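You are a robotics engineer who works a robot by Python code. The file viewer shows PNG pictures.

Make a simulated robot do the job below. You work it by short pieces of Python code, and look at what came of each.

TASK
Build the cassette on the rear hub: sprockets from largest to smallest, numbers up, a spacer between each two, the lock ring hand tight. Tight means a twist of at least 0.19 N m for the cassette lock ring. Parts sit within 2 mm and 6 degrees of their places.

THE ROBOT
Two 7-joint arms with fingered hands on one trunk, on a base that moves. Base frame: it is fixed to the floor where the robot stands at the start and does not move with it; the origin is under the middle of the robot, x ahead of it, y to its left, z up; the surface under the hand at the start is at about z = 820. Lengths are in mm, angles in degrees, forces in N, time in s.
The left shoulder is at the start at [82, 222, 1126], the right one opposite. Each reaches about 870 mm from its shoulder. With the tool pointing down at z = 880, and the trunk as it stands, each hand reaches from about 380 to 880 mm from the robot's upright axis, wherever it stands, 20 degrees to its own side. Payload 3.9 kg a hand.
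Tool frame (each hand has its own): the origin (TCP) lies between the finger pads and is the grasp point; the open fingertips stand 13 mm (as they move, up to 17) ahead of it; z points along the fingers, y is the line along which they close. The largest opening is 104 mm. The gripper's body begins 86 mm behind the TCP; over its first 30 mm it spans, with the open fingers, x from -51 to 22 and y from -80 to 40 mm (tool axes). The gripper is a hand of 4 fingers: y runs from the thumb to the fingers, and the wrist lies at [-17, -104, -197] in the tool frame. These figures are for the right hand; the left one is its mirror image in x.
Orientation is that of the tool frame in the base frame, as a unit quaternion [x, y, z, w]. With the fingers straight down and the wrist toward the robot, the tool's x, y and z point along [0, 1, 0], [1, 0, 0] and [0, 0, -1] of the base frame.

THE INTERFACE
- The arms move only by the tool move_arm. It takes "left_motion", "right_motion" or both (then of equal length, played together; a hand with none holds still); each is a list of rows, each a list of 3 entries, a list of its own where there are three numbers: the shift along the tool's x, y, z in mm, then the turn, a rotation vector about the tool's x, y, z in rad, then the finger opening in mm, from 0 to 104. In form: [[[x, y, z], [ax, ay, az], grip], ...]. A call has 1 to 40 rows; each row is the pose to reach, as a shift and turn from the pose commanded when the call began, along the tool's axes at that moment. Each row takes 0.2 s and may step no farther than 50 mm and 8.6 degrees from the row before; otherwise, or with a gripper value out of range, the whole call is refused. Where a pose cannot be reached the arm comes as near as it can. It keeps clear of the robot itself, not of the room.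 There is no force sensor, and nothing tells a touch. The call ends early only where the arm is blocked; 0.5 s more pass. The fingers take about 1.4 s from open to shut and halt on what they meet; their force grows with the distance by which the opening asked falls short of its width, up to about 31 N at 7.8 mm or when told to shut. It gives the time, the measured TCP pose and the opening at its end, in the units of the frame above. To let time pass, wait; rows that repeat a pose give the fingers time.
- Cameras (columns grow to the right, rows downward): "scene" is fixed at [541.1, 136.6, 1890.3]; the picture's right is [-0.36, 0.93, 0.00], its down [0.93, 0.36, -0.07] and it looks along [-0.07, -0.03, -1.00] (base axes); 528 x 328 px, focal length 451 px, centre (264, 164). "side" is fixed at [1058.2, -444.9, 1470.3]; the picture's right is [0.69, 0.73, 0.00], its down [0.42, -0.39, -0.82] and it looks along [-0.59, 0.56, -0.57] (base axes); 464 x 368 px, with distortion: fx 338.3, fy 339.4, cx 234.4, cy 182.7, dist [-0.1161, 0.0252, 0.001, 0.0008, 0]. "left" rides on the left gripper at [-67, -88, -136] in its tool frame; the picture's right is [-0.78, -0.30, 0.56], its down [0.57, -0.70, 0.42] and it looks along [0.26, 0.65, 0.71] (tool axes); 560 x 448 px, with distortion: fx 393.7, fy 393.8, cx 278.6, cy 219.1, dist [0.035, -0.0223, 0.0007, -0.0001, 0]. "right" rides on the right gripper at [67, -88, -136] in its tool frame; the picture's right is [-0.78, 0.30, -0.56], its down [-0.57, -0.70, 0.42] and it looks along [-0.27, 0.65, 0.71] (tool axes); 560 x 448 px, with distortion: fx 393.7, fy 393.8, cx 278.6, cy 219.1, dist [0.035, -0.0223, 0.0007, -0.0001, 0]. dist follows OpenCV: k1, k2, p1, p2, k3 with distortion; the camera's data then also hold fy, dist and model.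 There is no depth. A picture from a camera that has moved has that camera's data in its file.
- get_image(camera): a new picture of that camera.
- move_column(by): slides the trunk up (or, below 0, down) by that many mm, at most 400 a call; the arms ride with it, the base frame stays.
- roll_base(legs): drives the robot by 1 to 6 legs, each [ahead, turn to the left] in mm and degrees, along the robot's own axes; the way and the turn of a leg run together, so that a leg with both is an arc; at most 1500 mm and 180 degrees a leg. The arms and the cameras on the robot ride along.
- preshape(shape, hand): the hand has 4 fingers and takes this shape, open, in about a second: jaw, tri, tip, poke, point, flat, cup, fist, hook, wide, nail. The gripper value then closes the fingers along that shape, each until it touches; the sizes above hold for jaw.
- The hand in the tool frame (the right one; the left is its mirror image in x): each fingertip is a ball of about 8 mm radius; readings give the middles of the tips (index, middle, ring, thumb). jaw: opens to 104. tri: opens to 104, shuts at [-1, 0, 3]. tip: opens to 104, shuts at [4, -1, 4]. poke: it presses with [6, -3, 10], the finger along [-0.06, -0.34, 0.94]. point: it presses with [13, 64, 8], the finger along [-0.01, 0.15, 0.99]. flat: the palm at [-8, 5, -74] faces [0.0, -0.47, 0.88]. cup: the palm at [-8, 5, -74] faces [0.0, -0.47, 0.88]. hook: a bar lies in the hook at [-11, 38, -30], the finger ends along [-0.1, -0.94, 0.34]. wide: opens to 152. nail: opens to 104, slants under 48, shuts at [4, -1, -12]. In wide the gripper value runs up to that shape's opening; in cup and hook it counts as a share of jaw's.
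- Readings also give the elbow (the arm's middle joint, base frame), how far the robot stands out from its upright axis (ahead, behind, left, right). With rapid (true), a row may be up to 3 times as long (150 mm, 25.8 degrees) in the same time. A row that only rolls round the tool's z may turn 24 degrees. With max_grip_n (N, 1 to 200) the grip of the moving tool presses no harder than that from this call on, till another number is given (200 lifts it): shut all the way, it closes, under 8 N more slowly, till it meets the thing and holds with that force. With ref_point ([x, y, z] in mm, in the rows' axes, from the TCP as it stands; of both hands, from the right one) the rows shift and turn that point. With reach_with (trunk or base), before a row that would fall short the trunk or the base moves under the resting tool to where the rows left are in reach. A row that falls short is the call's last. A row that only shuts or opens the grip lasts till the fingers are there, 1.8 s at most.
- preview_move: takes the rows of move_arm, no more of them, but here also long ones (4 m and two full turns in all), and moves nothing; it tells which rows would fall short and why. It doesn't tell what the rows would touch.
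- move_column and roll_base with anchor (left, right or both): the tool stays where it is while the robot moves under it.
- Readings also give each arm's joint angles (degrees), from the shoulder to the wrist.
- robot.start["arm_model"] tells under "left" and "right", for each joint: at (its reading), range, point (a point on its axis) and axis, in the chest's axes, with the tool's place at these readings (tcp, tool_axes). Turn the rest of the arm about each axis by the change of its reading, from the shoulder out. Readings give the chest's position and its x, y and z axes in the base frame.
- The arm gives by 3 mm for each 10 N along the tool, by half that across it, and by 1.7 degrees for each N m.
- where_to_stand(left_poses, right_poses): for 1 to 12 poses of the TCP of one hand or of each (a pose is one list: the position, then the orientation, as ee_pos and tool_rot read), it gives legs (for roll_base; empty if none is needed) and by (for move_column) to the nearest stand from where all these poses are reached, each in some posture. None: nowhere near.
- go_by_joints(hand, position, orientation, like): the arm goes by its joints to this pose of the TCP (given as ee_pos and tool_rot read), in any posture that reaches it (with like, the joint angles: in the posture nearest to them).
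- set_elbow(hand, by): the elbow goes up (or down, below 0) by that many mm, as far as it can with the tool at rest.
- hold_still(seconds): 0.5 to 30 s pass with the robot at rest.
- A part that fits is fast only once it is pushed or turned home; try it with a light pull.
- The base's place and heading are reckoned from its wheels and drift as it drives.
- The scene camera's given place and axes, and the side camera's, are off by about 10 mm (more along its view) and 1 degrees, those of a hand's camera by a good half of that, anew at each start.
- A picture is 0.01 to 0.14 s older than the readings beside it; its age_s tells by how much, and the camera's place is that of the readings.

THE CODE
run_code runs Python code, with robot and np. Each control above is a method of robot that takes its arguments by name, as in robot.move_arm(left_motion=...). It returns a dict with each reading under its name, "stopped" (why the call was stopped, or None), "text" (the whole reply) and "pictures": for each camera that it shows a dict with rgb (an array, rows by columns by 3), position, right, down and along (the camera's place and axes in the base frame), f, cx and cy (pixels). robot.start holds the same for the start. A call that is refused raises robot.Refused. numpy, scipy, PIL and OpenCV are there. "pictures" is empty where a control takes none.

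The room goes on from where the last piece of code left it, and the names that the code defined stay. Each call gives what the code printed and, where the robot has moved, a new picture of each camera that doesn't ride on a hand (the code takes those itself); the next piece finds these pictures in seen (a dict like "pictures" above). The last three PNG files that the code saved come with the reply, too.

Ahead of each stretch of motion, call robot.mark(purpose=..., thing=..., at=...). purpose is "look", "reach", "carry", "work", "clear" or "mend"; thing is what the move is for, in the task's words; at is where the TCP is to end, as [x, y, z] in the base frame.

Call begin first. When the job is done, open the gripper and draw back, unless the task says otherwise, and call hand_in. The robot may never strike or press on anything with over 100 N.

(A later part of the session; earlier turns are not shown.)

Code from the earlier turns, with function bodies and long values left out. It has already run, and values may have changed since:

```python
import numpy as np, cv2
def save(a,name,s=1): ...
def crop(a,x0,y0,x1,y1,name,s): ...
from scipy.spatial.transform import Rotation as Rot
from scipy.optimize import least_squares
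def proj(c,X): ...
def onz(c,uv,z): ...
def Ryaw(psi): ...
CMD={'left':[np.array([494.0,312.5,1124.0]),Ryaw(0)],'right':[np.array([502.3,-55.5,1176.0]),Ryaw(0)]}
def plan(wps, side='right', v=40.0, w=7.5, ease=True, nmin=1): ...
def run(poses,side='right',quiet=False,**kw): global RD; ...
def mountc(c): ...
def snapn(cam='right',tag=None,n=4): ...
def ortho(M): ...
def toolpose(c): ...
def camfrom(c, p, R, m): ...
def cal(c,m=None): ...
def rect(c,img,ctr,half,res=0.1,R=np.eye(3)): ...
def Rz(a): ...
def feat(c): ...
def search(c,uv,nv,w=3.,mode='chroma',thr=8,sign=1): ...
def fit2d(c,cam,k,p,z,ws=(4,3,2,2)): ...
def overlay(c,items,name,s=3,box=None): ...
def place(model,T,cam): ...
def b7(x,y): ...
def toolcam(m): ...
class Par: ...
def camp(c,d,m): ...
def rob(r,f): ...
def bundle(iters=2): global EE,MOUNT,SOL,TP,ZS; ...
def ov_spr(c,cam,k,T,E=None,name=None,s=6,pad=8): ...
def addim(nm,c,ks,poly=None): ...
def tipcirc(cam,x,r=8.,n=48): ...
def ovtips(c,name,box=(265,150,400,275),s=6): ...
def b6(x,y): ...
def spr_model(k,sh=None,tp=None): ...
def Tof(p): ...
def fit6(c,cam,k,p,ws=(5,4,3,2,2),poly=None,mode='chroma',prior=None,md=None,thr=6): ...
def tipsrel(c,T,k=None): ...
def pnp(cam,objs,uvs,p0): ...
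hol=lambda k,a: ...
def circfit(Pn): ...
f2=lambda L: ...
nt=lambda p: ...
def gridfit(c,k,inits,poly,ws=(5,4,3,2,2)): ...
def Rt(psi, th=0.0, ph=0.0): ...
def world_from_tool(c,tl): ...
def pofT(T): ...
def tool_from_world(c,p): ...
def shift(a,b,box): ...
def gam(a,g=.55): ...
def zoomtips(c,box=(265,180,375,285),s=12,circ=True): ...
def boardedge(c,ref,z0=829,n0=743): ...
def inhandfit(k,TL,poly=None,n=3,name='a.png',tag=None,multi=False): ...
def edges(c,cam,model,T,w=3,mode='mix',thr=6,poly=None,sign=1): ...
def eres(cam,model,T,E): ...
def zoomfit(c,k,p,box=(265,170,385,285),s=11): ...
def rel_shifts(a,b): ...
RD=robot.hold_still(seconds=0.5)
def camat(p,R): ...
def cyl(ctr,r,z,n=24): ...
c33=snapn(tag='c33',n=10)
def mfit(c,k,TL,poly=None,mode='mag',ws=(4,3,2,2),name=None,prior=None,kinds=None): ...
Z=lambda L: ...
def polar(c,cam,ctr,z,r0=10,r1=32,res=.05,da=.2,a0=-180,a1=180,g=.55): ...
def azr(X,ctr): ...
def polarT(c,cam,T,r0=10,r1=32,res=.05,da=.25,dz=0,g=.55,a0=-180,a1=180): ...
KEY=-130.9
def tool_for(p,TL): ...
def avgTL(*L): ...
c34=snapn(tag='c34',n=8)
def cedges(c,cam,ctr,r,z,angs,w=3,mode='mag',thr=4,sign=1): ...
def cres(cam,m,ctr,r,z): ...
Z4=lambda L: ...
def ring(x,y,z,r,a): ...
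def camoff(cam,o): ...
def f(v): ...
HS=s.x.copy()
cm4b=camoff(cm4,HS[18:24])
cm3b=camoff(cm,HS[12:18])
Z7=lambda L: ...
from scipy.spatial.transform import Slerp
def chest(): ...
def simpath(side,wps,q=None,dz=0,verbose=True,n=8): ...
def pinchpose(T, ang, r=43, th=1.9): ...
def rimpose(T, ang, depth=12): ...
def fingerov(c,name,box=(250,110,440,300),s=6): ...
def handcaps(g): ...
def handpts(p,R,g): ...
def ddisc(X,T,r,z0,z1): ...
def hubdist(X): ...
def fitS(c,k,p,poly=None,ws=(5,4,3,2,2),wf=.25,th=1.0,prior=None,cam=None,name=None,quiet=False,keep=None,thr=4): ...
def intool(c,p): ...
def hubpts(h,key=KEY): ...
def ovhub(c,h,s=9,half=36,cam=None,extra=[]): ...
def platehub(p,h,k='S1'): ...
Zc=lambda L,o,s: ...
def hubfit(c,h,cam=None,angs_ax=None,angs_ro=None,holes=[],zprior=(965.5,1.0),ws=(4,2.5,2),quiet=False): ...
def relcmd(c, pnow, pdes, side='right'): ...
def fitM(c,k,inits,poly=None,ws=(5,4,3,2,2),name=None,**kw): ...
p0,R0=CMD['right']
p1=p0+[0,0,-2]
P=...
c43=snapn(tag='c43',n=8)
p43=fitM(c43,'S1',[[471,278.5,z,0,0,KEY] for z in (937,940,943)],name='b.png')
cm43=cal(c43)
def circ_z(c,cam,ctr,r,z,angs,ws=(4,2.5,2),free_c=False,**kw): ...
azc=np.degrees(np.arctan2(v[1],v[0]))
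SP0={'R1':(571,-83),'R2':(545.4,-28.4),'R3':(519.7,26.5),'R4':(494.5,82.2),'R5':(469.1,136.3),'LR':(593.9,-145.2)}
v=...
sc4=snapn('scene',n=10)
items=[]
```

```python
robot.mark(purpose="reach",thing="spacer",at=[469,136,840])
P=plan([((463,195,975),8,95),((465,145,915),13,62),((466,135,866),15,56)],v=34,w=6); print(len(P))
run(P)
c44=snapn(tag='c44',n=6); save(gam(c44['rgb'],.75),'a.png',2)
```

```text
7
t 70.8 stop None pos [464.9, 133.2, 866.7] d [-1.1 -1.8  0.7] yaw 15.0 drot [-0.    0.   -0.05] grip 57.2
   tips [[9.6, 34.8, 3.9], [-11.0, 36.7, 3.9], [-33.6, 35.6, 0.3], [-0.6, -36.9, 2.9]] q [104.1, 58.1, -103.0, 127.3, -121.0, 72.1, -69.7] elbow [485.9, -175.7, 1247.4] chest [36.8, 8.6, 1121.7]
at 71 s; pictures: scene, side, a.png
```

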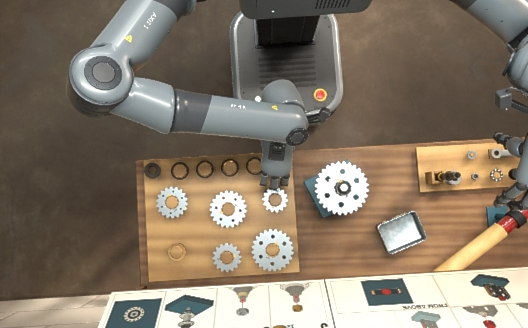

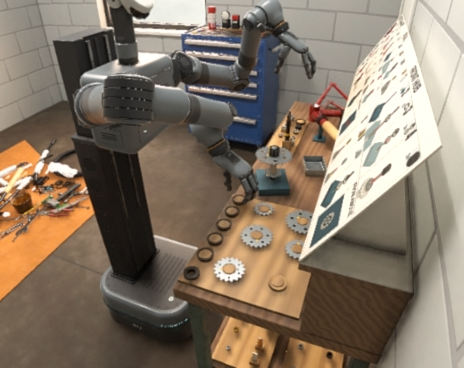

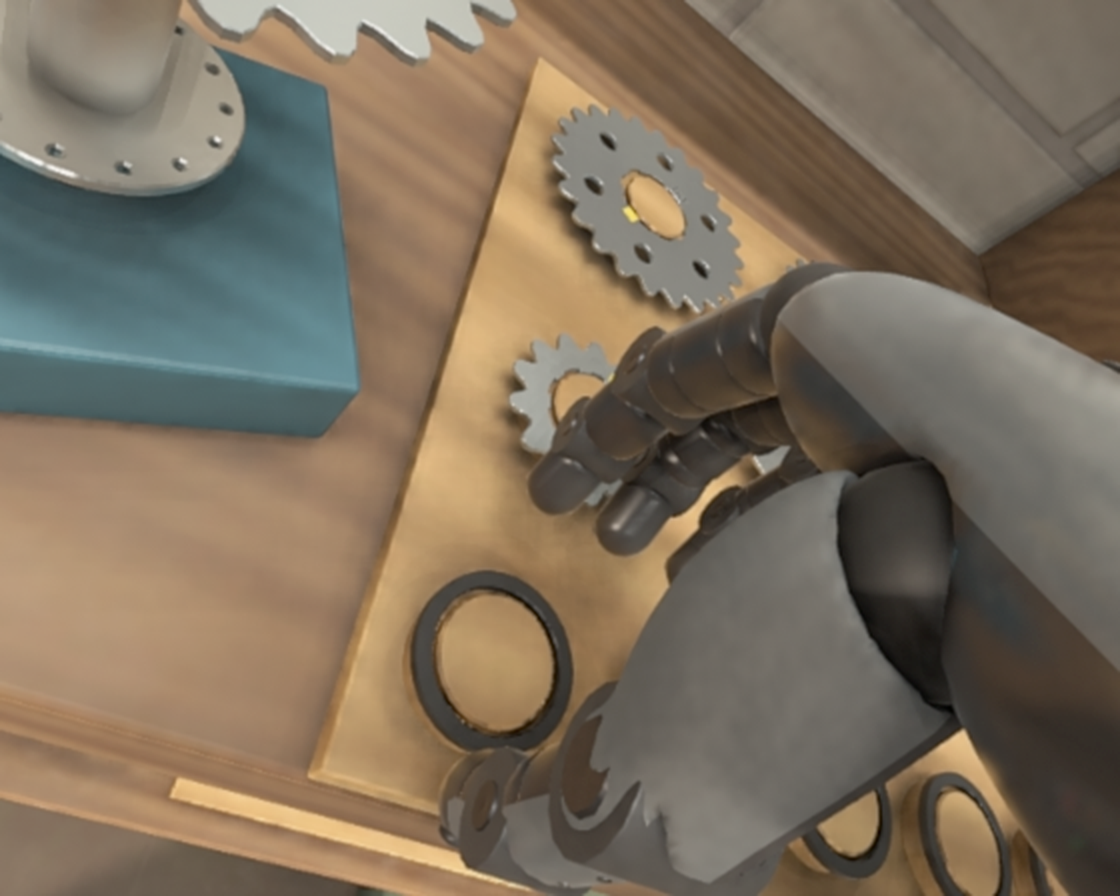

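```python
cm44=cal(c44)
crop(gam(c44['rgb'],.7),190,272,302,392,'a.png',10)
o=np.array([(487,572),(413,650),(571,670),(545,600),(440,595),(540,738),(432,722)])/2-.25
i_=np.array([(487,590),(433,645),(556,670),(500,735)])/2-.25
for z in (837,839,841):
    print(z,circfit(onz(cm44,o,z)),circfit(onz(cm44,i_,z)))
v=cm44['position']-[469,136,839]; print(v,np.degrees(np.arctan2(v[1],v[0])))
ce=circfit(onz(cm44,o,839))[0]
save(polar(c44,cm44,ce,839,13,26,.035,.25,g=.7),'b.png')
```

```text
837 (array([467.5125118 , 132.45270534]), np.float64(21.918414933172897)) (array([467.58284296, 132.37289692]), np.float64(17.280650414790525))
839 (array([466.31758758, 133.02397447]), np.float64(21.654981330309404)) (array([466.38707345, 132.94512525]), np.float64(17.072957294076986))
841 (array([465.12266337, 133.59524359]), np.float64(21.39154772744907)) (array([465.19130394, 133.51735358]), np.float64(16.865264173359808))
[-100.90853572   43.98389934  164.40561185] 156.44862984442528
at 71 s; pictures: a.png, b.png
```

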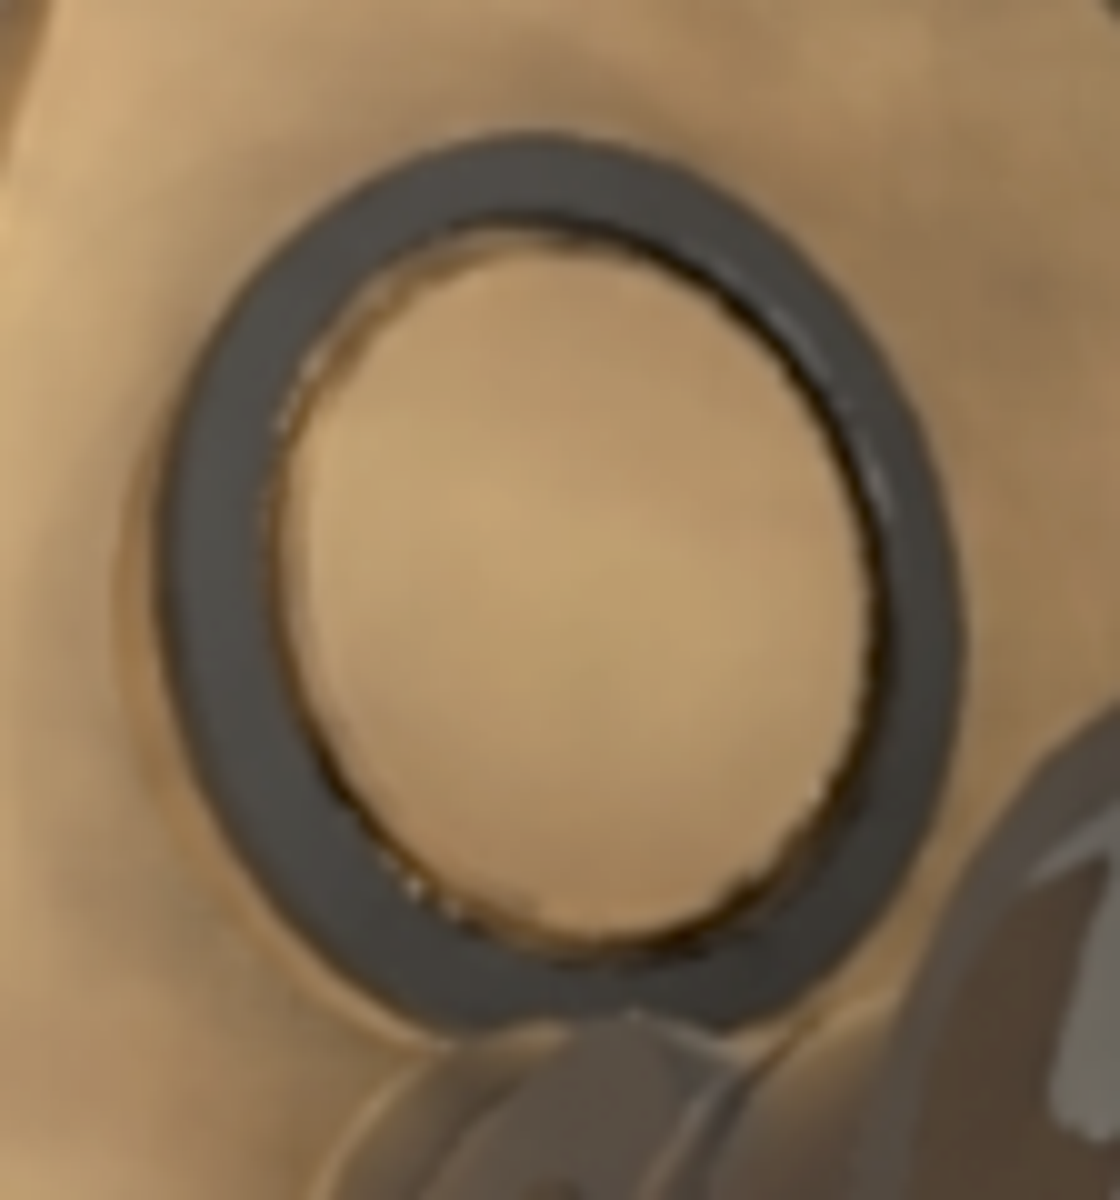

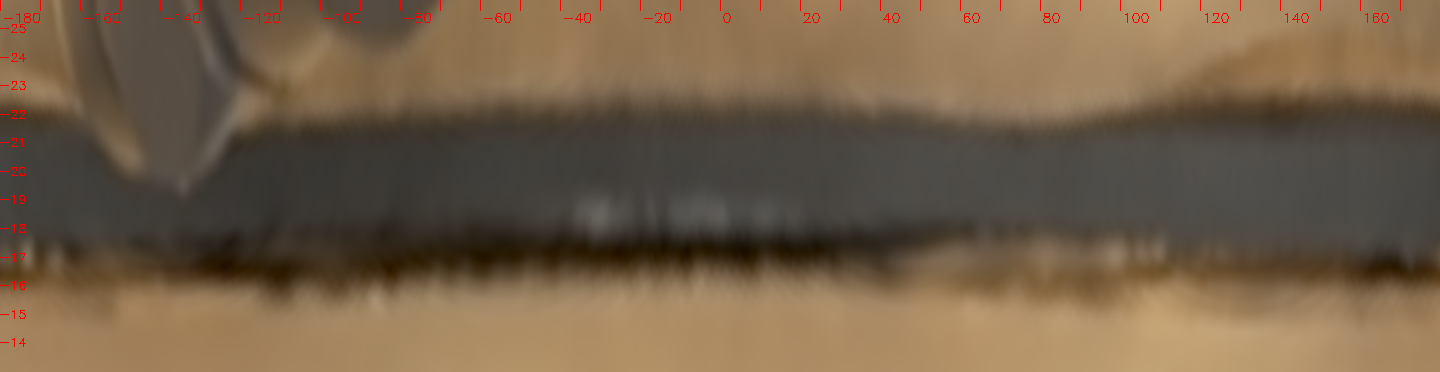

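```python
RG=[21.0,17.5,3.15]
def ring_model(rg=None,inner=True):
    ro,ri,th=rg or RG; t=np.radians(np.arange(0,360,5.)); u=np.c_[np.cos(t),np.sin(t)]
    return (np.vstack([u*ro,u*ri]),np.vstack([u,-u]),np.r_[np.zeros(72),np.full(72,2)],th)
HANDR=np.array([[560,180],[430,120],[350,120],[290,160],[258,225],[258,262],[295,285],[318,290],[303,338],[280,348],[268,372],[225,370],[213,400],[225,448],[560,448]],float)
def ringedges(c,cam,p,w,poly,rg=None,mode='lum',infar=False,thr=5):
    md=ring_model(rg); E=edges(c,cam,md,Tof(np.r_[p[:5],0]),w,mode,thr,poly)
    m=~(E['face']&(E['idx']>=72)) if not infar else np.ones(len(E['idx']),bool)
    return md,{a:b[m] for a,b in E.items()}
def fitR(c,p,poly=None,ws=(6,4,3,2,2),prior=None,cam=None,name=None,rg=None,mode='lum',infar=False,quiet=False,keep=None):
    cam=cam or cal(c); p=np.array(p[:5],float)
    for w in ws:
        md,E=ringedges(c,cam,p,w,HANDR if poly is None else poly,rg,mode,infar)
        if keep is not None:
            m=keep(E); E={a:b[m] for a,b in E.items()}
        def f(q):
            r=rob(eres(cam,md,Tof(np.r_[q,0]),E)/.2,1)
            return r if prior is None else np.r_[r,(q-np.array(prior[0][:5]))/prior[1]]
        s=least_squares(f,p); p=s.x
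    e=eres(cam,md,Tof(np.r_[p,0]),E); sdv=np.sqrt(np.diag(np.linalg.pinv(s.jac.T@s.jac)))
    if not quiet: print('ring',p.round(2),len(e),'med %.2f'%np.median(np.abs(e)),sdv.round(2))
    if name:
        T=Tof(np.r_[p,0]); uv=proj(cam,T[0]+md[0]@T[1][:,:2].T); x0,y0=np.maximum(uv.min(0)-25,0).astype(int); x1,y1=np.minimum(uv.max(0)+25,[560,448]).astype(int)
        cc=dict(c); cc['rgb']=gam(c['rgb'],.65); overlay(cc,[(uv,(255,0,0)),(E['m'],(0,255,0))],name,7,(x0,y0,x1,y1))
    return np.r_[p,0]
q=fitR(c44,[466,133.3,840,0,0],name='a.png')
for z in (839.5,840.5,841.5):
    md,E=ringedges(c44,cm44,q,2,HANDR)
    s=least_squares(lambda v:rob(eres(cm44,ring_model(list(v[2:])),Tof([v[0],v[1],z,0,0,0]),E)/.2,1),[q[0],q[1],21,17.5,3.15]); print(z,s.x.round(2),np.median(np.abs(s.fun*.2)).round(2))
for k,ini in (('S6',[550,155.5,839.3,0,0,5.3]),('S2',[664,194.5,839.3,0,0,170.4])):
    fitM(c44,k,[np.array(ini)+[dx,dy,0,0,0,0] for dx in (-3,0) for dy in (-2,0,2)],poly=np.array([[560,180],[400,125],[370,155],[315,160],[260,230],[300,300],[560,448]],float),prior=(np.array(ini),np.array([20,20,20,.2,.2,20])))
```

```text
ring [466.84 133.73 840.96  -2.07   1.61] 72 med 0.19 [0.19 0.07 0.32 0.21 0.25]
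839.5 [467.42 133.22  21.17  17.15   4.89] 0.18
840.5 [466.82 133.51  21.05  17.04   4.86] 0.18
841.5 [466.21 133.79  20.92  16.94   4.83] 0.18
score 23 S6 [552.3  153.92 837.06   0.    -0.     5.42] 12 med 0.04 [1.48 0.1  1.22 0.2  0.19 0.34]
score 171 S2 [663.19 193.18 839.67   0.15  -0.08 170.62] 108 med 0.12 [0.41 0.04 0.22 0.06 0.06 0.07]
at 71 s; pictures: a.png
```

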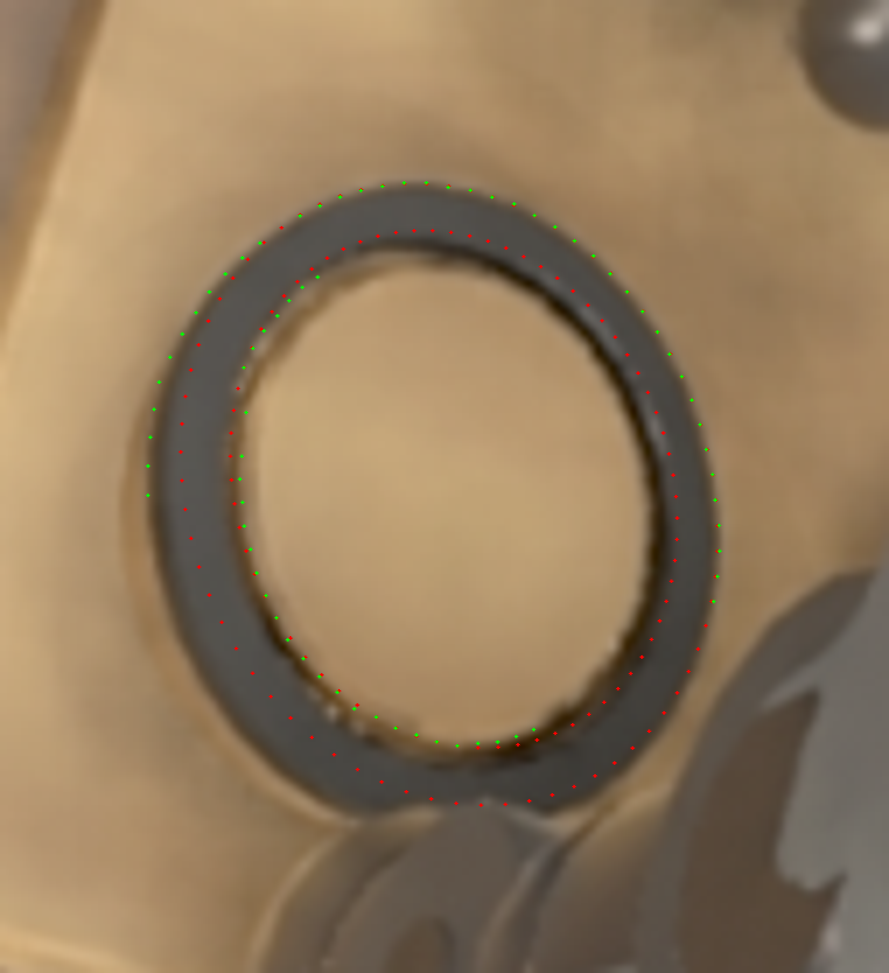

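```python
def goto_tool(c,pdes,side='right'):
    return np.array(pdes,float)+(c['cmd'][side][0]-toolpose(c)[0])
print(toolpose(c44)[0]-CMD['right'][0])
Rg=Rt(15,1.0); rc=np.array([466.6,133.5,840.6]); tl=np.array([-1,-.8,1.5])
tg=goto_tool(c44,rc-Rg@tl); print(tg)
p0,R0=CMD['right']
run([(p0*.6+tg*.4,Rg,56),(p0*.2+tg*.8,Rg,56),(tg,Rg,56)])
c45=snapn(tag='c45',n=3); q45=fitR(c45,np.r_[rc,0,0],name='a.png',prior=(np.r_[rc,0,0],np.array([5,5,5,.2,.2]))); tipsrel(c45,Tof(q45))
```

```text
[ 0.01047941 -0.81544125  0.02944671]
[467.07803792 135.48161526 842.08428676]
t 71.8 stop None pos [466.0, 133.7, 844.2] d [-1.1 -1.8  2.1] yaw 14.9 drot [ 0.03  0.02 -0.14] grip 56.1
   tips [[9.6, 34.8, 3.9], [-10.4, 36.2, 3.8], [-33.6, 35.6, 0.3], [-0.6, -36.9, 2.9]] q [102.1, 55.0, -105.2, 126.3, -125.8, 71.8, -65.8] elbow [490.3, -160.6, 1233.9] chest [38.4, 8.5, 1123.1]
ring [464.   134.42 843.57   0.12  -0.05] 50 med 0.11 [0.17 0.06 0.25 0.15 0.17]
   tip r 40.1 ang 27.4 h -5.9 
   tip r 42.1 ang -0.7 h -5.8 
   tip r 52.8 ang -26.0 h -2.3 
   tip r 32.6 ang -162.3 h -6.2 
   in tool [ 0.97 -4.25 -2.69] axis [0.   0.99] tool [468.4  134.6  840.96]
at 72 s; pictures: scene, side, a.png
```

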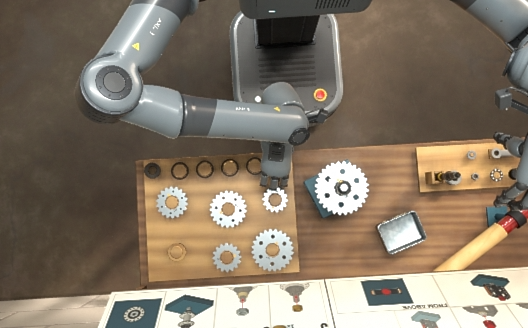

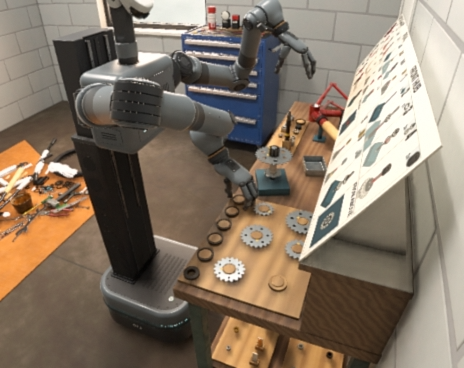

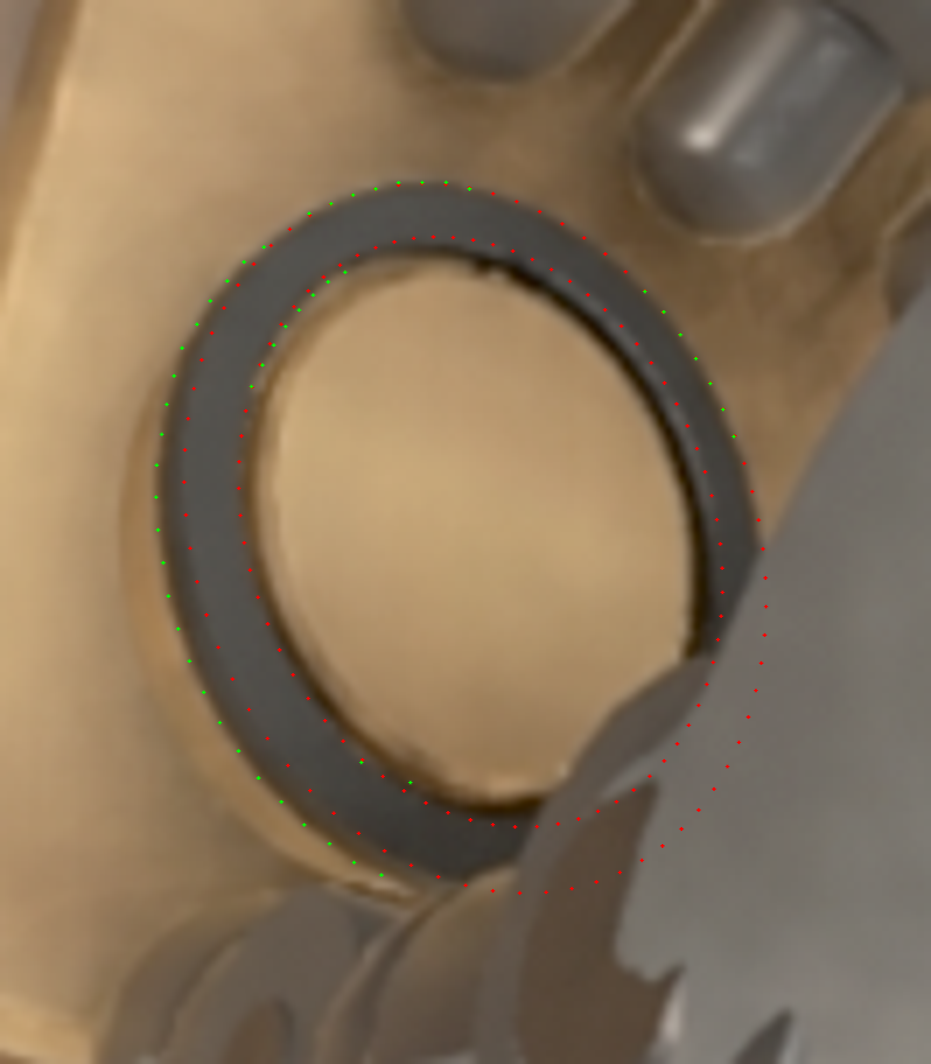

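```python
c45=snapn(tag='c45',n=6); cm45=cal(c45); print(toolpose(c45)[0])
outer=lambda E:E['idx']<72
for c,cam,q in ((c44,cm44,[466,133.6,841,0,0]),(c45,cm45,q45)):
    q=fitR(c,q,prior=(np.array(q),np.array([5,5,5,.1,.1])),keep=outer,rg=[21.2,17.5,3.3])
    md,E=ringedges(c,cam,q,3,HANDR,rg=[21.2,17.5,3.3]); m=outer(E); E={a:b[m] for a,b in E.items()}
    for z in (840,841,842):
        s=least_squares(lambda v:rob(eres(cam,ring_model([v[2],17.5,v[3]]),Tof([v[0],v[1],z,0,0,0]),E)/.2,1),[q[0],q[1],21,3.15]); print(z,s.x.round(2),len(E['m']),np.median(np.abs(s.fun*.2)).round(2))
save(gam(c45['rgb'],.75),'a.png',2)
```

```text
[468.39835486 134.59577484 840.95607664]
ring [464.61 134.02 843.15   0.     0.01] 51 med 0.08 [0.12 0.04 0.19 0.09 0.1 ]
840 [466.52 133.11  21.61   3.41] 51 0.08
841 [465.92 133.4   21.47   3.39] 51 0.08
842 [465.31 133.69  21.34   3.37] 51 0.08
ring [465.09 133.98 842.11   0.14  -0.03] 40 med 0.07 [0.13 0.04 0.19 0.09 0.1 ]
840 [466.57 133.26  21.57   3.22] 40 0.07
841 [465.85 133.6   21.41   3.19] 40 0.07
842 [465.13 133.94  21.25   3.17] 40 0.07
at 72 s; pictures: a.png
```

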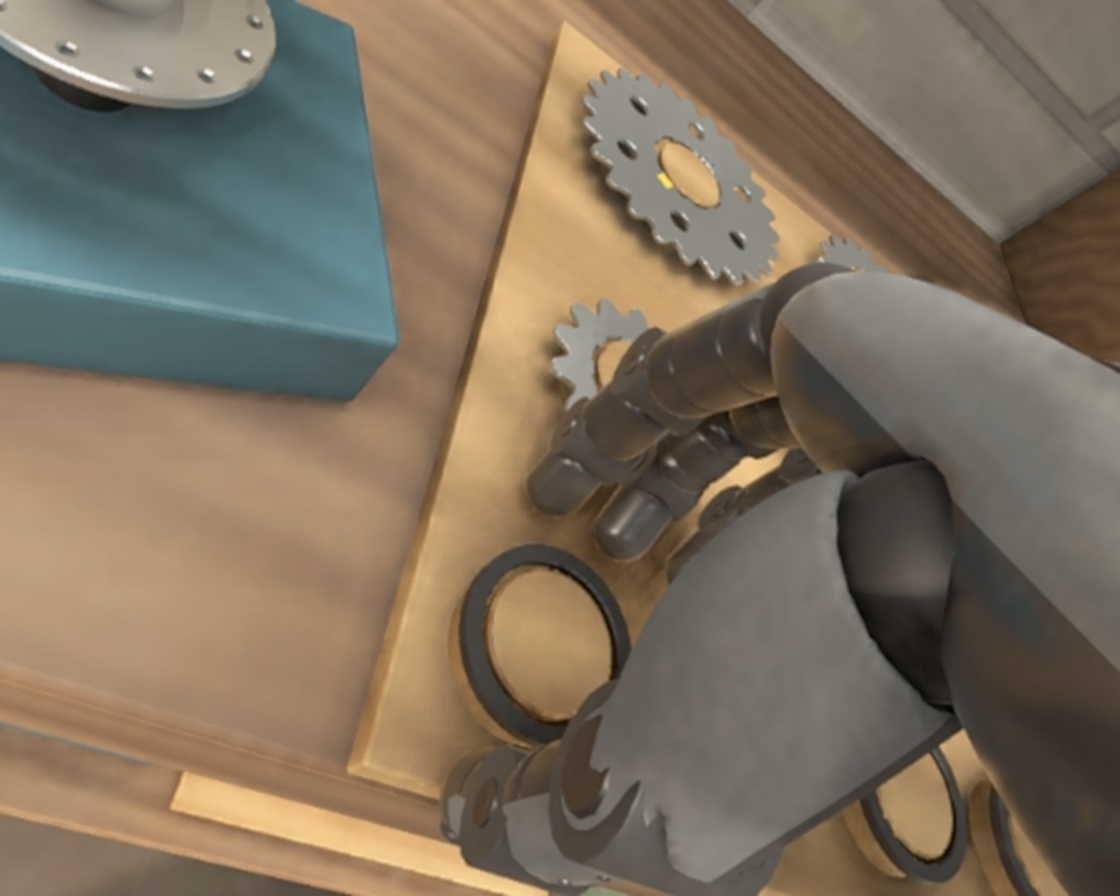

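```python
RG=[21.5,17.6,3.2]
p0,R0=CMD['right']; p1=p0+R0@[0,-1.3,-.7]
run([(p1,R0,50),(p1,R0,32),(p1,R0,32)],max_grip_n=4)
c46=snapn(tag='c46',n=4); q46=fitR(c46,[466.1,133.4,840.6,0,0],name='a.png',keep=outer,prior=(np.array([466.1,133.4,840.6,0,0]),np.array([5,5,5,.5,.5]))); tipsrel(c46,Tof(q46))
```

```text
t 73.3 stop None pos [465.6, 133.8, 843.1] d [-0.2 -1.3  0.3] yaw 14.9 drot [ 0.03  0.02 -0.14] grip 39.1
   tips [[8.2, 25.5, 3.6], [-11.1, 26.8, 3.7], [-30.5, 20.3, 0.4], [0.4, -28.8, 2.7]] q [102.2, 55.1, -105.1, 126.6, -125.6, 72.0, -65.7] elbow [488.6, -162.0, 1236.5] chest [38.5, 8.4, 1123.0]
ring [476.64 129.3  824.78  -0.52   0.87] 39 med 0.29 [0.46 0.17 0.66 0.28 0.39]
   tip r 23.5 ang 58.0 h 15.8 
   tip r 18.8 ang 5.0 h 15.6 
   tip r 25.6 ang -47.4 h 18.5 
   tip r 38.0 ang -177.6 h 14.6 
   in tool [-7.96  7.74 18.62] axis [0.39 2.11] tool [466.76 134.87 843.26]
at 73 s; pictures: scene, side, a.png
```

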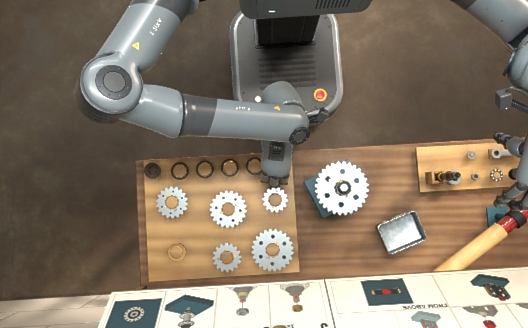

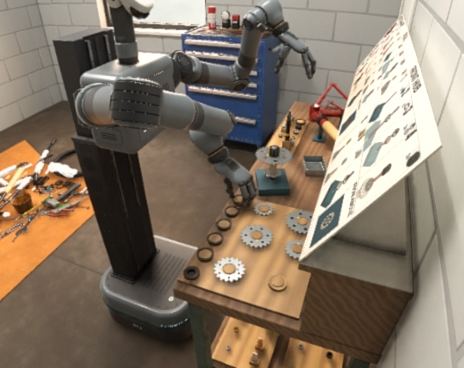

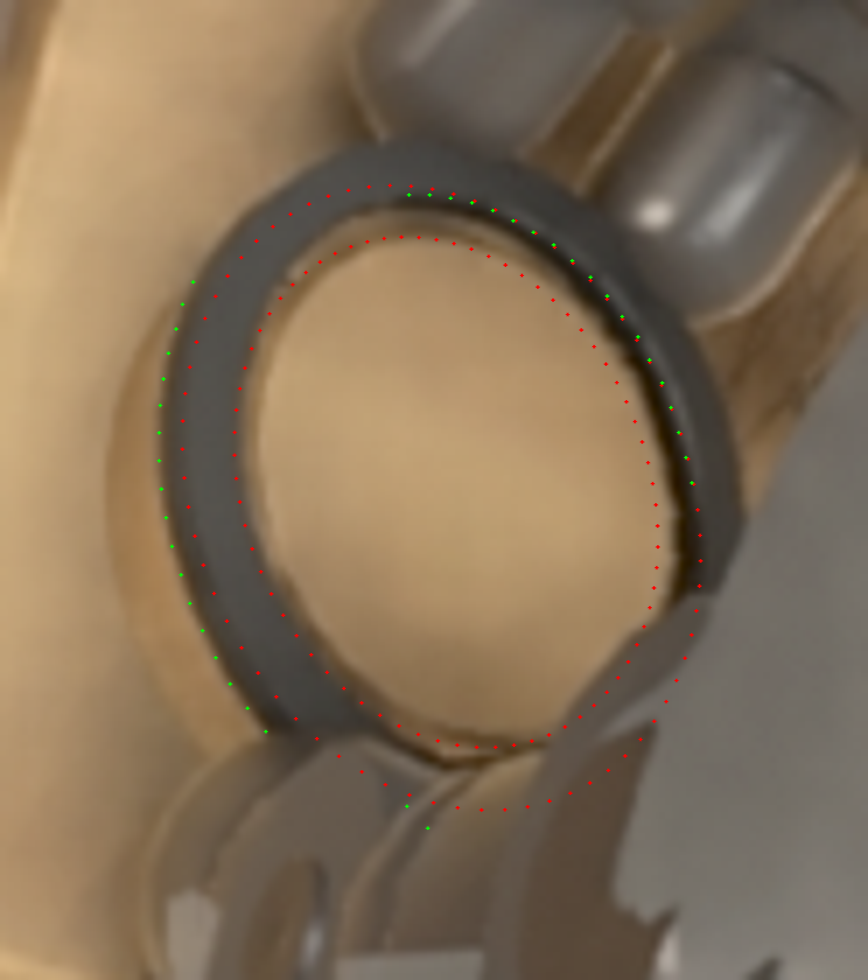

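```python
tp=np.array(RD['right_fingertips'])[[0,1,3]]; ce,r=circfit(tp); print(ce,r)
HANDR=np.array([[560,180],[430,120],[350,120],[290,160],[258,225],[258,262],[268,274],[292,278],[312,298],[322,300],[305,334],[284,348],[268,358],[225,356],[213,400],[225,448],[560,448]],float)
TLr=(np.array([ce[0],ce[1],1.]),np.diag([1.,-1,-1])@np.eye(3))
q0=world_from_tool(c46,TLr); q0[3:5]=0; print(q0)
q46=fitR(c46,q0,name='a.png',keep=outer,ws=(5,4,3,2,2)); tipsrel(c46,Tof(q46))
```

```text
[-3.2494925  -0.56554251] 28.469341142026895
[467.07149781 131.58680958 842.24391475   0.           0.         104.95518635]
ring [465.3  134.04 843.75   1.05   2.34] 30 med 0.09 [0.76 0.19 1.03 0.38 0.75]
   tip r 28.6 ang 32.3 h -2.9 
   tip r 30.6 ang -5.7 h -2.4 
   tip r 37.2 ang -39.0 h 1.1 
   tip r 27.0 ang -166.5 h -4.7 
   in tool [-0.42 -1.61 -0.52] axis [-1.5   3.13] tool [466.76 134.87 843.26]
at 73 s; pictures: a.png
```

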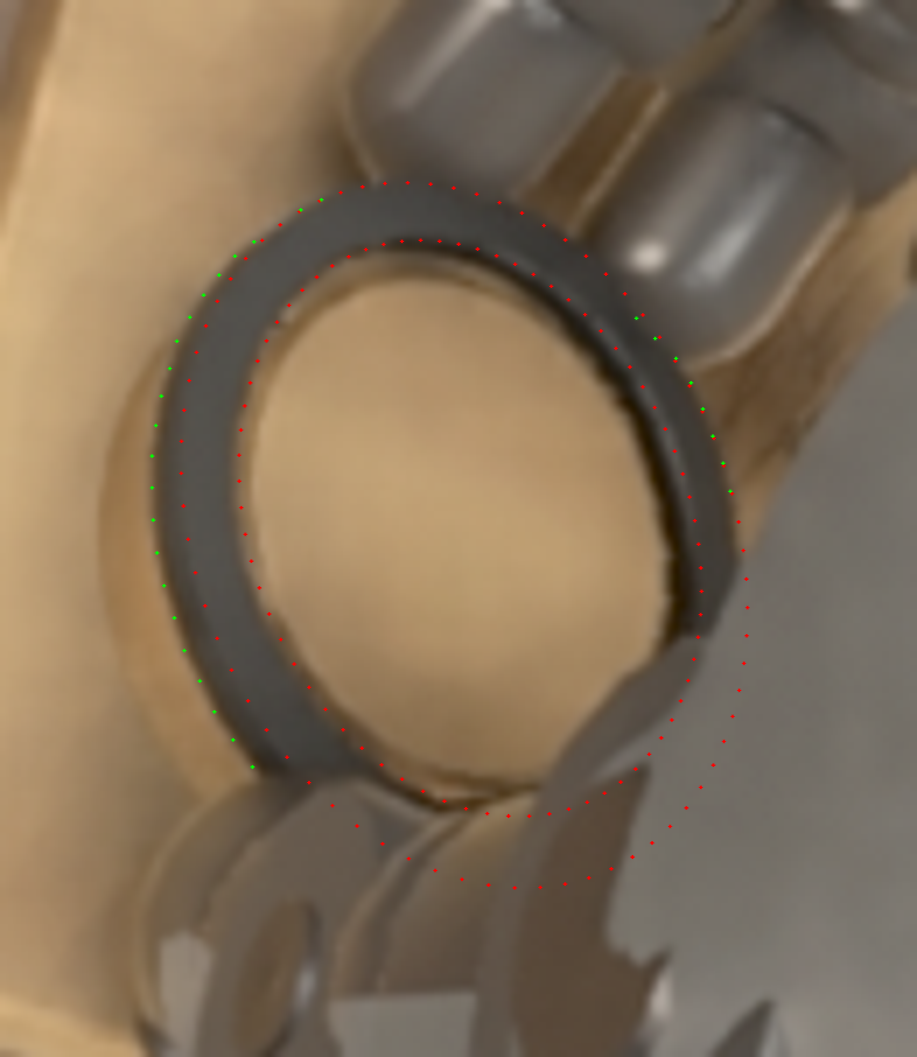

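```python
robot.mark(purpose="carry",thing="spacer",at=[471,279,950])
p0,R0=CMD['right']; HB=np.array([471,279.3,964.6])
pv=HB+R0@[-36,0,0]; pv[2]=983
P=[(p0+[0,0,4],R0,32)]; CMD['right'][0]=P[0][0]
P+=plan([(p0+[0,1,25],R0,32),((468,165,945),R0,32),((474,210,980),R0,32),(pv,R0,32)],v=32); CMD['right'][0]=p0
print(len(P)); run(P)
c47=snapn(tag='c47',n=6); save(gam(c47['rgb'],.75),'b.png',2)
TLr=tool_from_world(c46,q46)
q47=fitR(c47,world_from_tool(c47,TLr),name='a.png',infar=True); tipsrel(c47,Tof(q47))
```

```text
8
t 75.5 stop None pos [478.3, 243.0, 983.2] d [-2.  -1.5  0.2] yaw 14.9 drot [ 0.03  0.02 -0.14] grip 37.1
   tips [[8.7, 26.3, 4.0], [-11.1, 26.8, 3.7], [-30.5, 20.3, 0.4], [0.9, -29.3, 3.0]] q [113.8, 47.2, -93.4, 106.5, -102.9, 76.8, -83.4] elbow [467.9, -110.9, 1285.1] chest [38.4, 8.0, 1123.2]
ring [478.66 242.01 980.51   0.82  -0.65] 85 med 0.15 [0.24 0.07 0.33 0.17 0.19]
   tip r 28.4 ang 34.9 h -1.2 
   tip r 29.0 ang -5.5 h -0.7 
   tip r 36.0 ang -40.1 h 2.7 
   tip r 29.0 ang -168.9 h -0.3 
   in tool [-1.02 -0.34  2.79] axis [-0.53  0.2 ] tool [478.68 243.06 983.31]
at 76 s; pictures: scene, side, b.png, a.png
```

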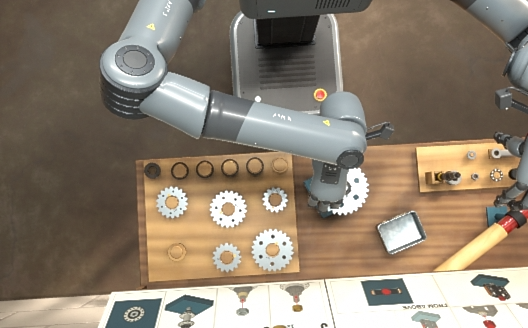

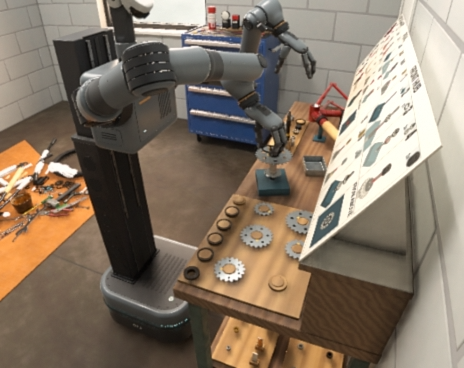

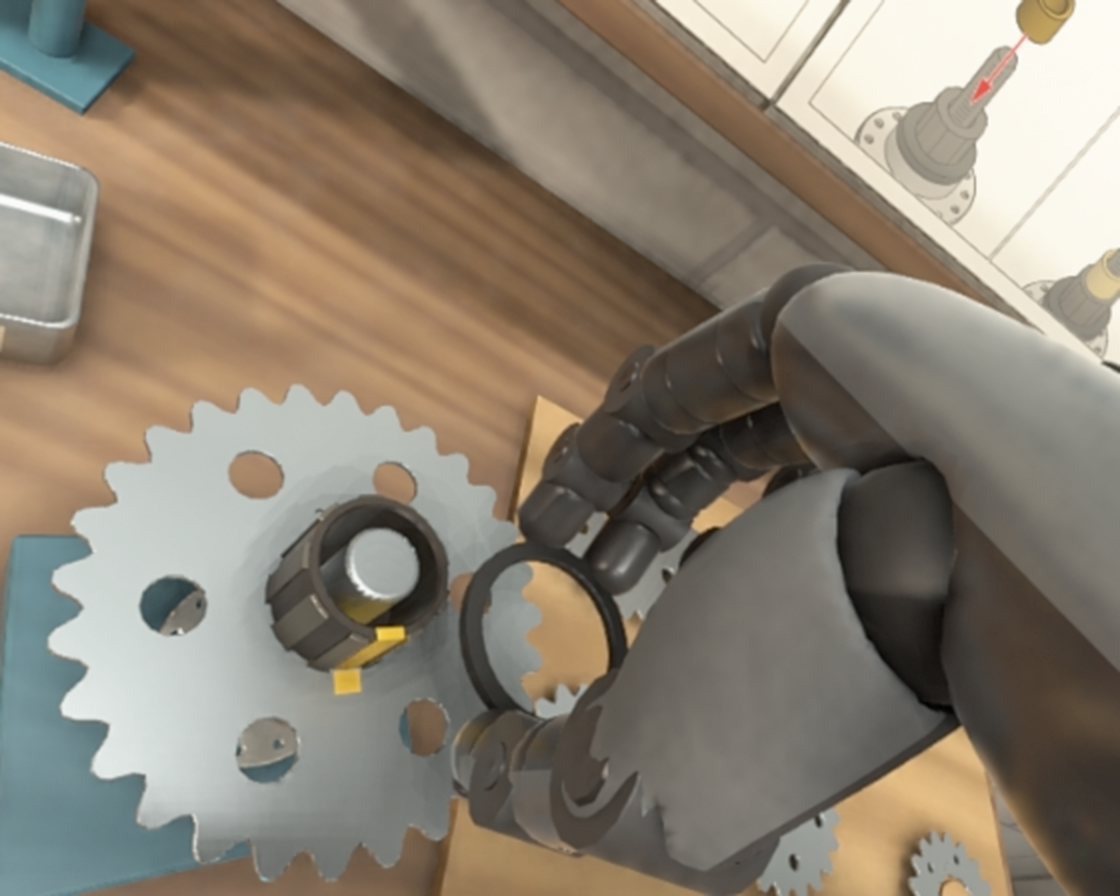

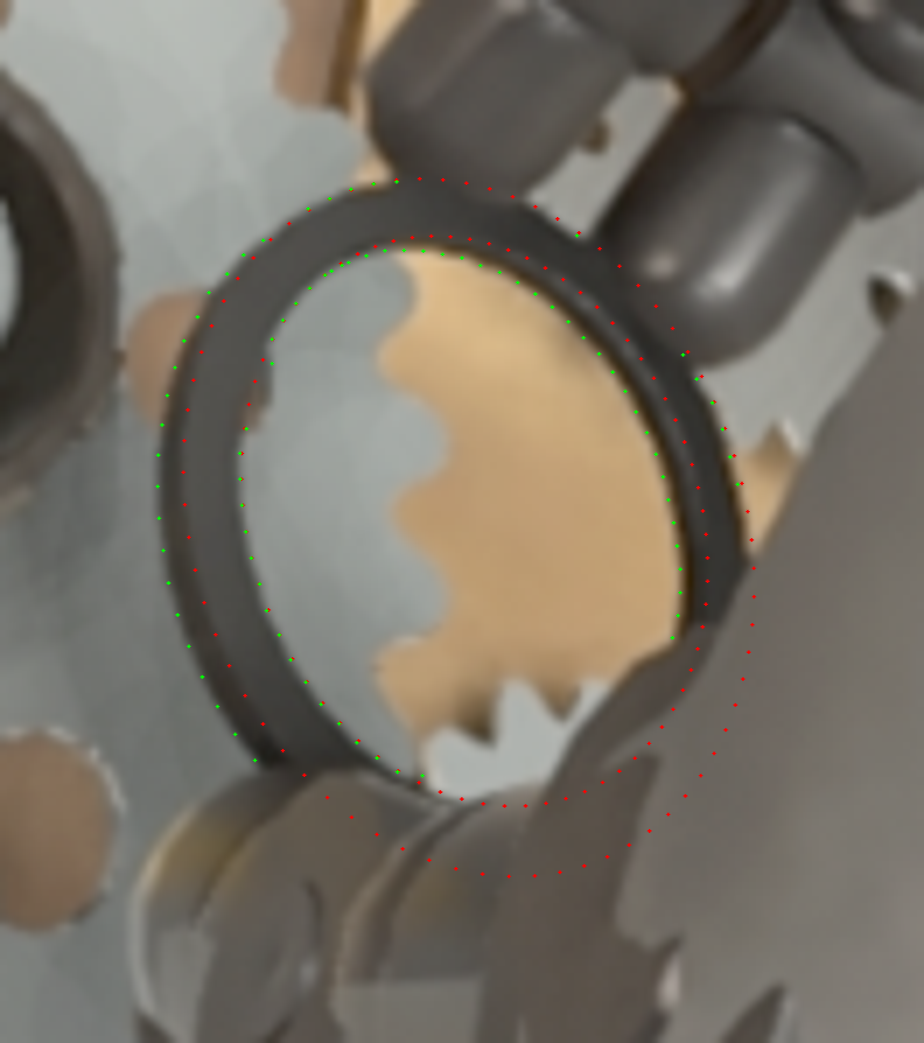

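```python
md,E=ringedges(c47,cal(c47),q47,2,HANDR,infar=True)
s=least_squares(lambda v:rob(eres(cal(c47),ring_model([21.5,v[5],v[6]]),Tof(np.r_[v[:5],0]),E)/.2,1),np.r_[q47[:5],17.6,3.2]); print(s.x.round(2),np.median(np.abs(s.fun*.2)).round(2)); tipsrel(c47,Tof(np.r_[s.x[:5],0]))
HANDH=np.array([[560,180],[430,120],[350,120],[290,160],[255,225],[250,262],[225,290],[222,345],[220,400],[225,448],[560,448]],float)
def hubref(c,poly=None,k='S1',z=940.4,keep=None,name=None):
    p=fitM(c,k,[[471+dx,279.3+dy,z,0,0,-131.2] for dx,dy in ((0,0),(-1.5,0),(1.5,0),(0,1.5),(0,-1.5))],poly=HANDH if poly is None else poly,prior=(np.array([471,279.3,z,0,0,-131.2]),np.array([9,9,9,.15,.15,1])),keep=keep,name=name); return p
h47=hubref(c47,name='b.png')
v=cal(c47)['position'][:2]-h47[:2]; azc=np.degrees(np.arctan2(v[1],v[0]))
print('axle',circ_z(c47,cal(c47),h47,8.3,h47[2]+25,azc+180+np.arange(-100,101,10)))
A=cedges(c47,cal(c47),h47,8.35,h47[2]+25,azc+180+np.arange(-100,101,10),2); X=onz(cal(c47),A,h47[2]+25); print(circfit(X))
```

```text
[477.99 242.27 981.12   0.93  -0.1   17.49   2.66] 0.07
   tip r 28.8 ang 33.7 h -1.6 
   tip r 29.7 ang -5.9 h -1.0 
   tip r 36.6 ang -39.8 h 2.4 
   tip r 28.4 ang -168.1 h -1.2 
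   in tool [-0.6  -0.91  2.17] axis [-0.77  0.7 ] tool [478.68 243.06 983.31]
score 121 S1 [ 469.29  278.06  941.45    0.15   -0.2  -131.25] 97 med 0.11 [0.04 0.02 0.08 0.08 0.06 0.03]
axle (np.float64(8.2), np.float64(966.67), 21, np.float64(0.13))
(array([469.37166933, 278.21897713]), np.float64(8.283519142868569))
at 76 s; pictures: b.png
```

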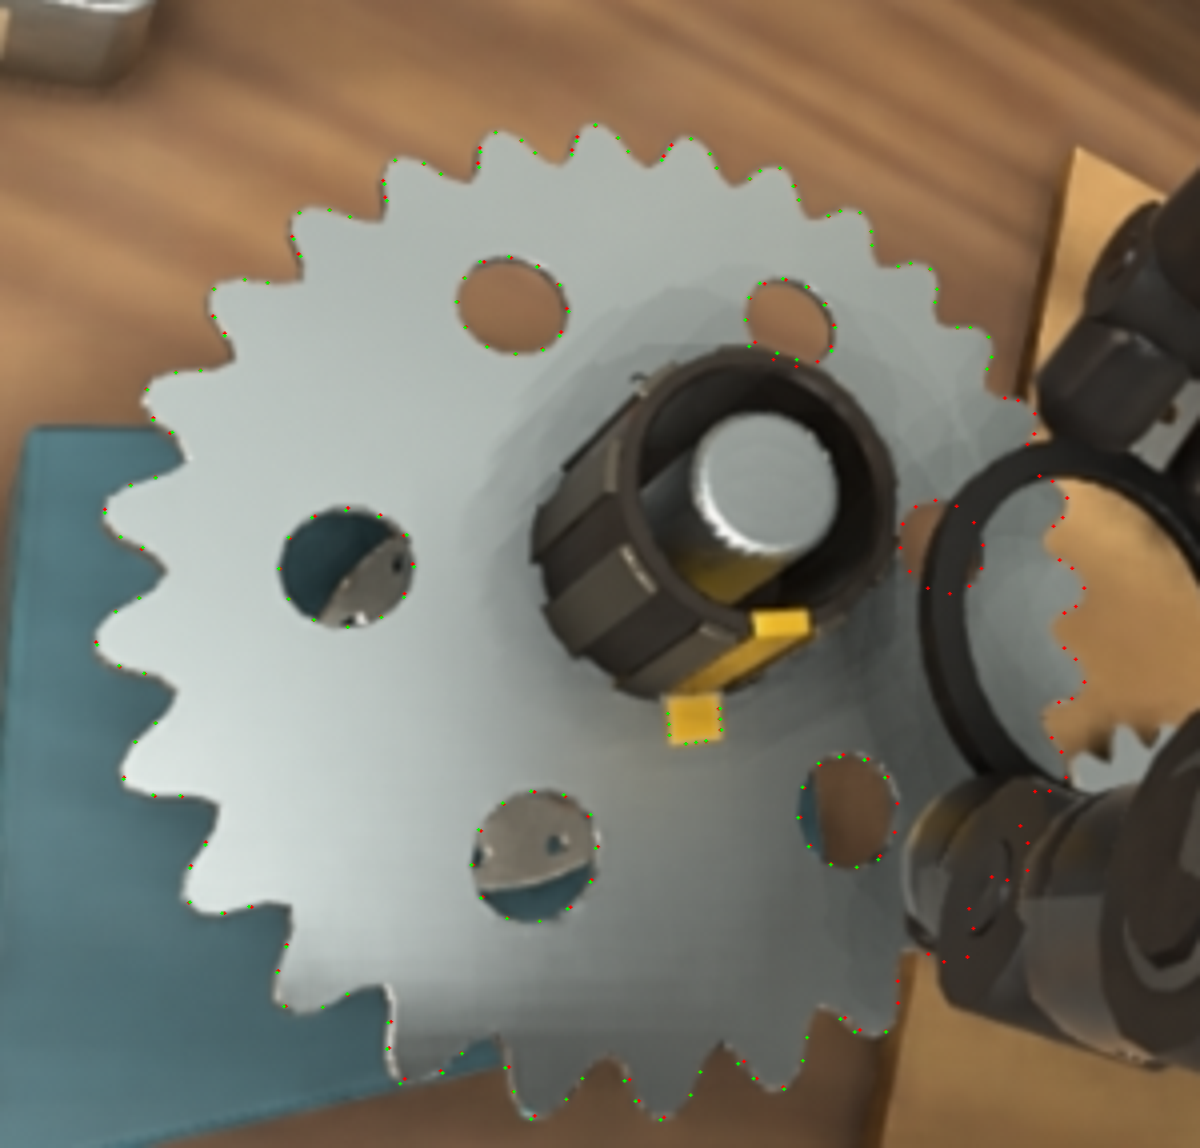

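```python
RG=[21.5,17.5,2.7]
q47=np.r_[(q47[:5]+s.x[:5])/2,0]; TLr=tool_from_world(c47,q47)
hx,hy=469.33,278.15; zr=h47[2]+24.2
Q=[[476,251,980.5,.6,-.3,0],[472,267,979.5,.3,-.1,0],[hx+.3,hy-1.2,976,0,0,0],[hx,hy,971.5,0,0,0],[hx,hy,zr+2.3,0,0,0]]
run([(*relcmd(c47,q47,q),32) for q in Q])
c48=snapn(tag='c48',n=6); crop(gam(c48['rgb'],.55),215,255,325,375,'a.png',10)
h48=hubref(c48,name='b.png')
print('expected ring',world_from_tool(c48,TLr).round(2))
```

```text
t 77.0 stop None pos [470.9, 279.1, 970.0] d [-0.4 -1.5 -0.1] yaw 15.0 drot [ 0.1   0.12 -0.05] grip 37.0
   tips [[9.1, 25.1, 4.6], [-11.1, 26.8, 3.7], [-30.5, 20.3, 0.4], [0.9, -29.3, 3.0]] q [112.9, 38.8, -93.0, 98.9, -102.7, 77.5, -83.2] elbow [465.2, -73.8, 1275.4] chest [38.5, 8.5, 1123.2]
score 63 S1 [ 470.48  279.14  941.32    0.08   -0.11 -131.35] 40 med 0.14 [0.1  0.04 0.18 0.13 0.1  0.06]
expected ring [471.02 279.5  967.9    0.12  -0.    -0.02]
at 77 s; pictures: scene, side, a.png, b.png
```

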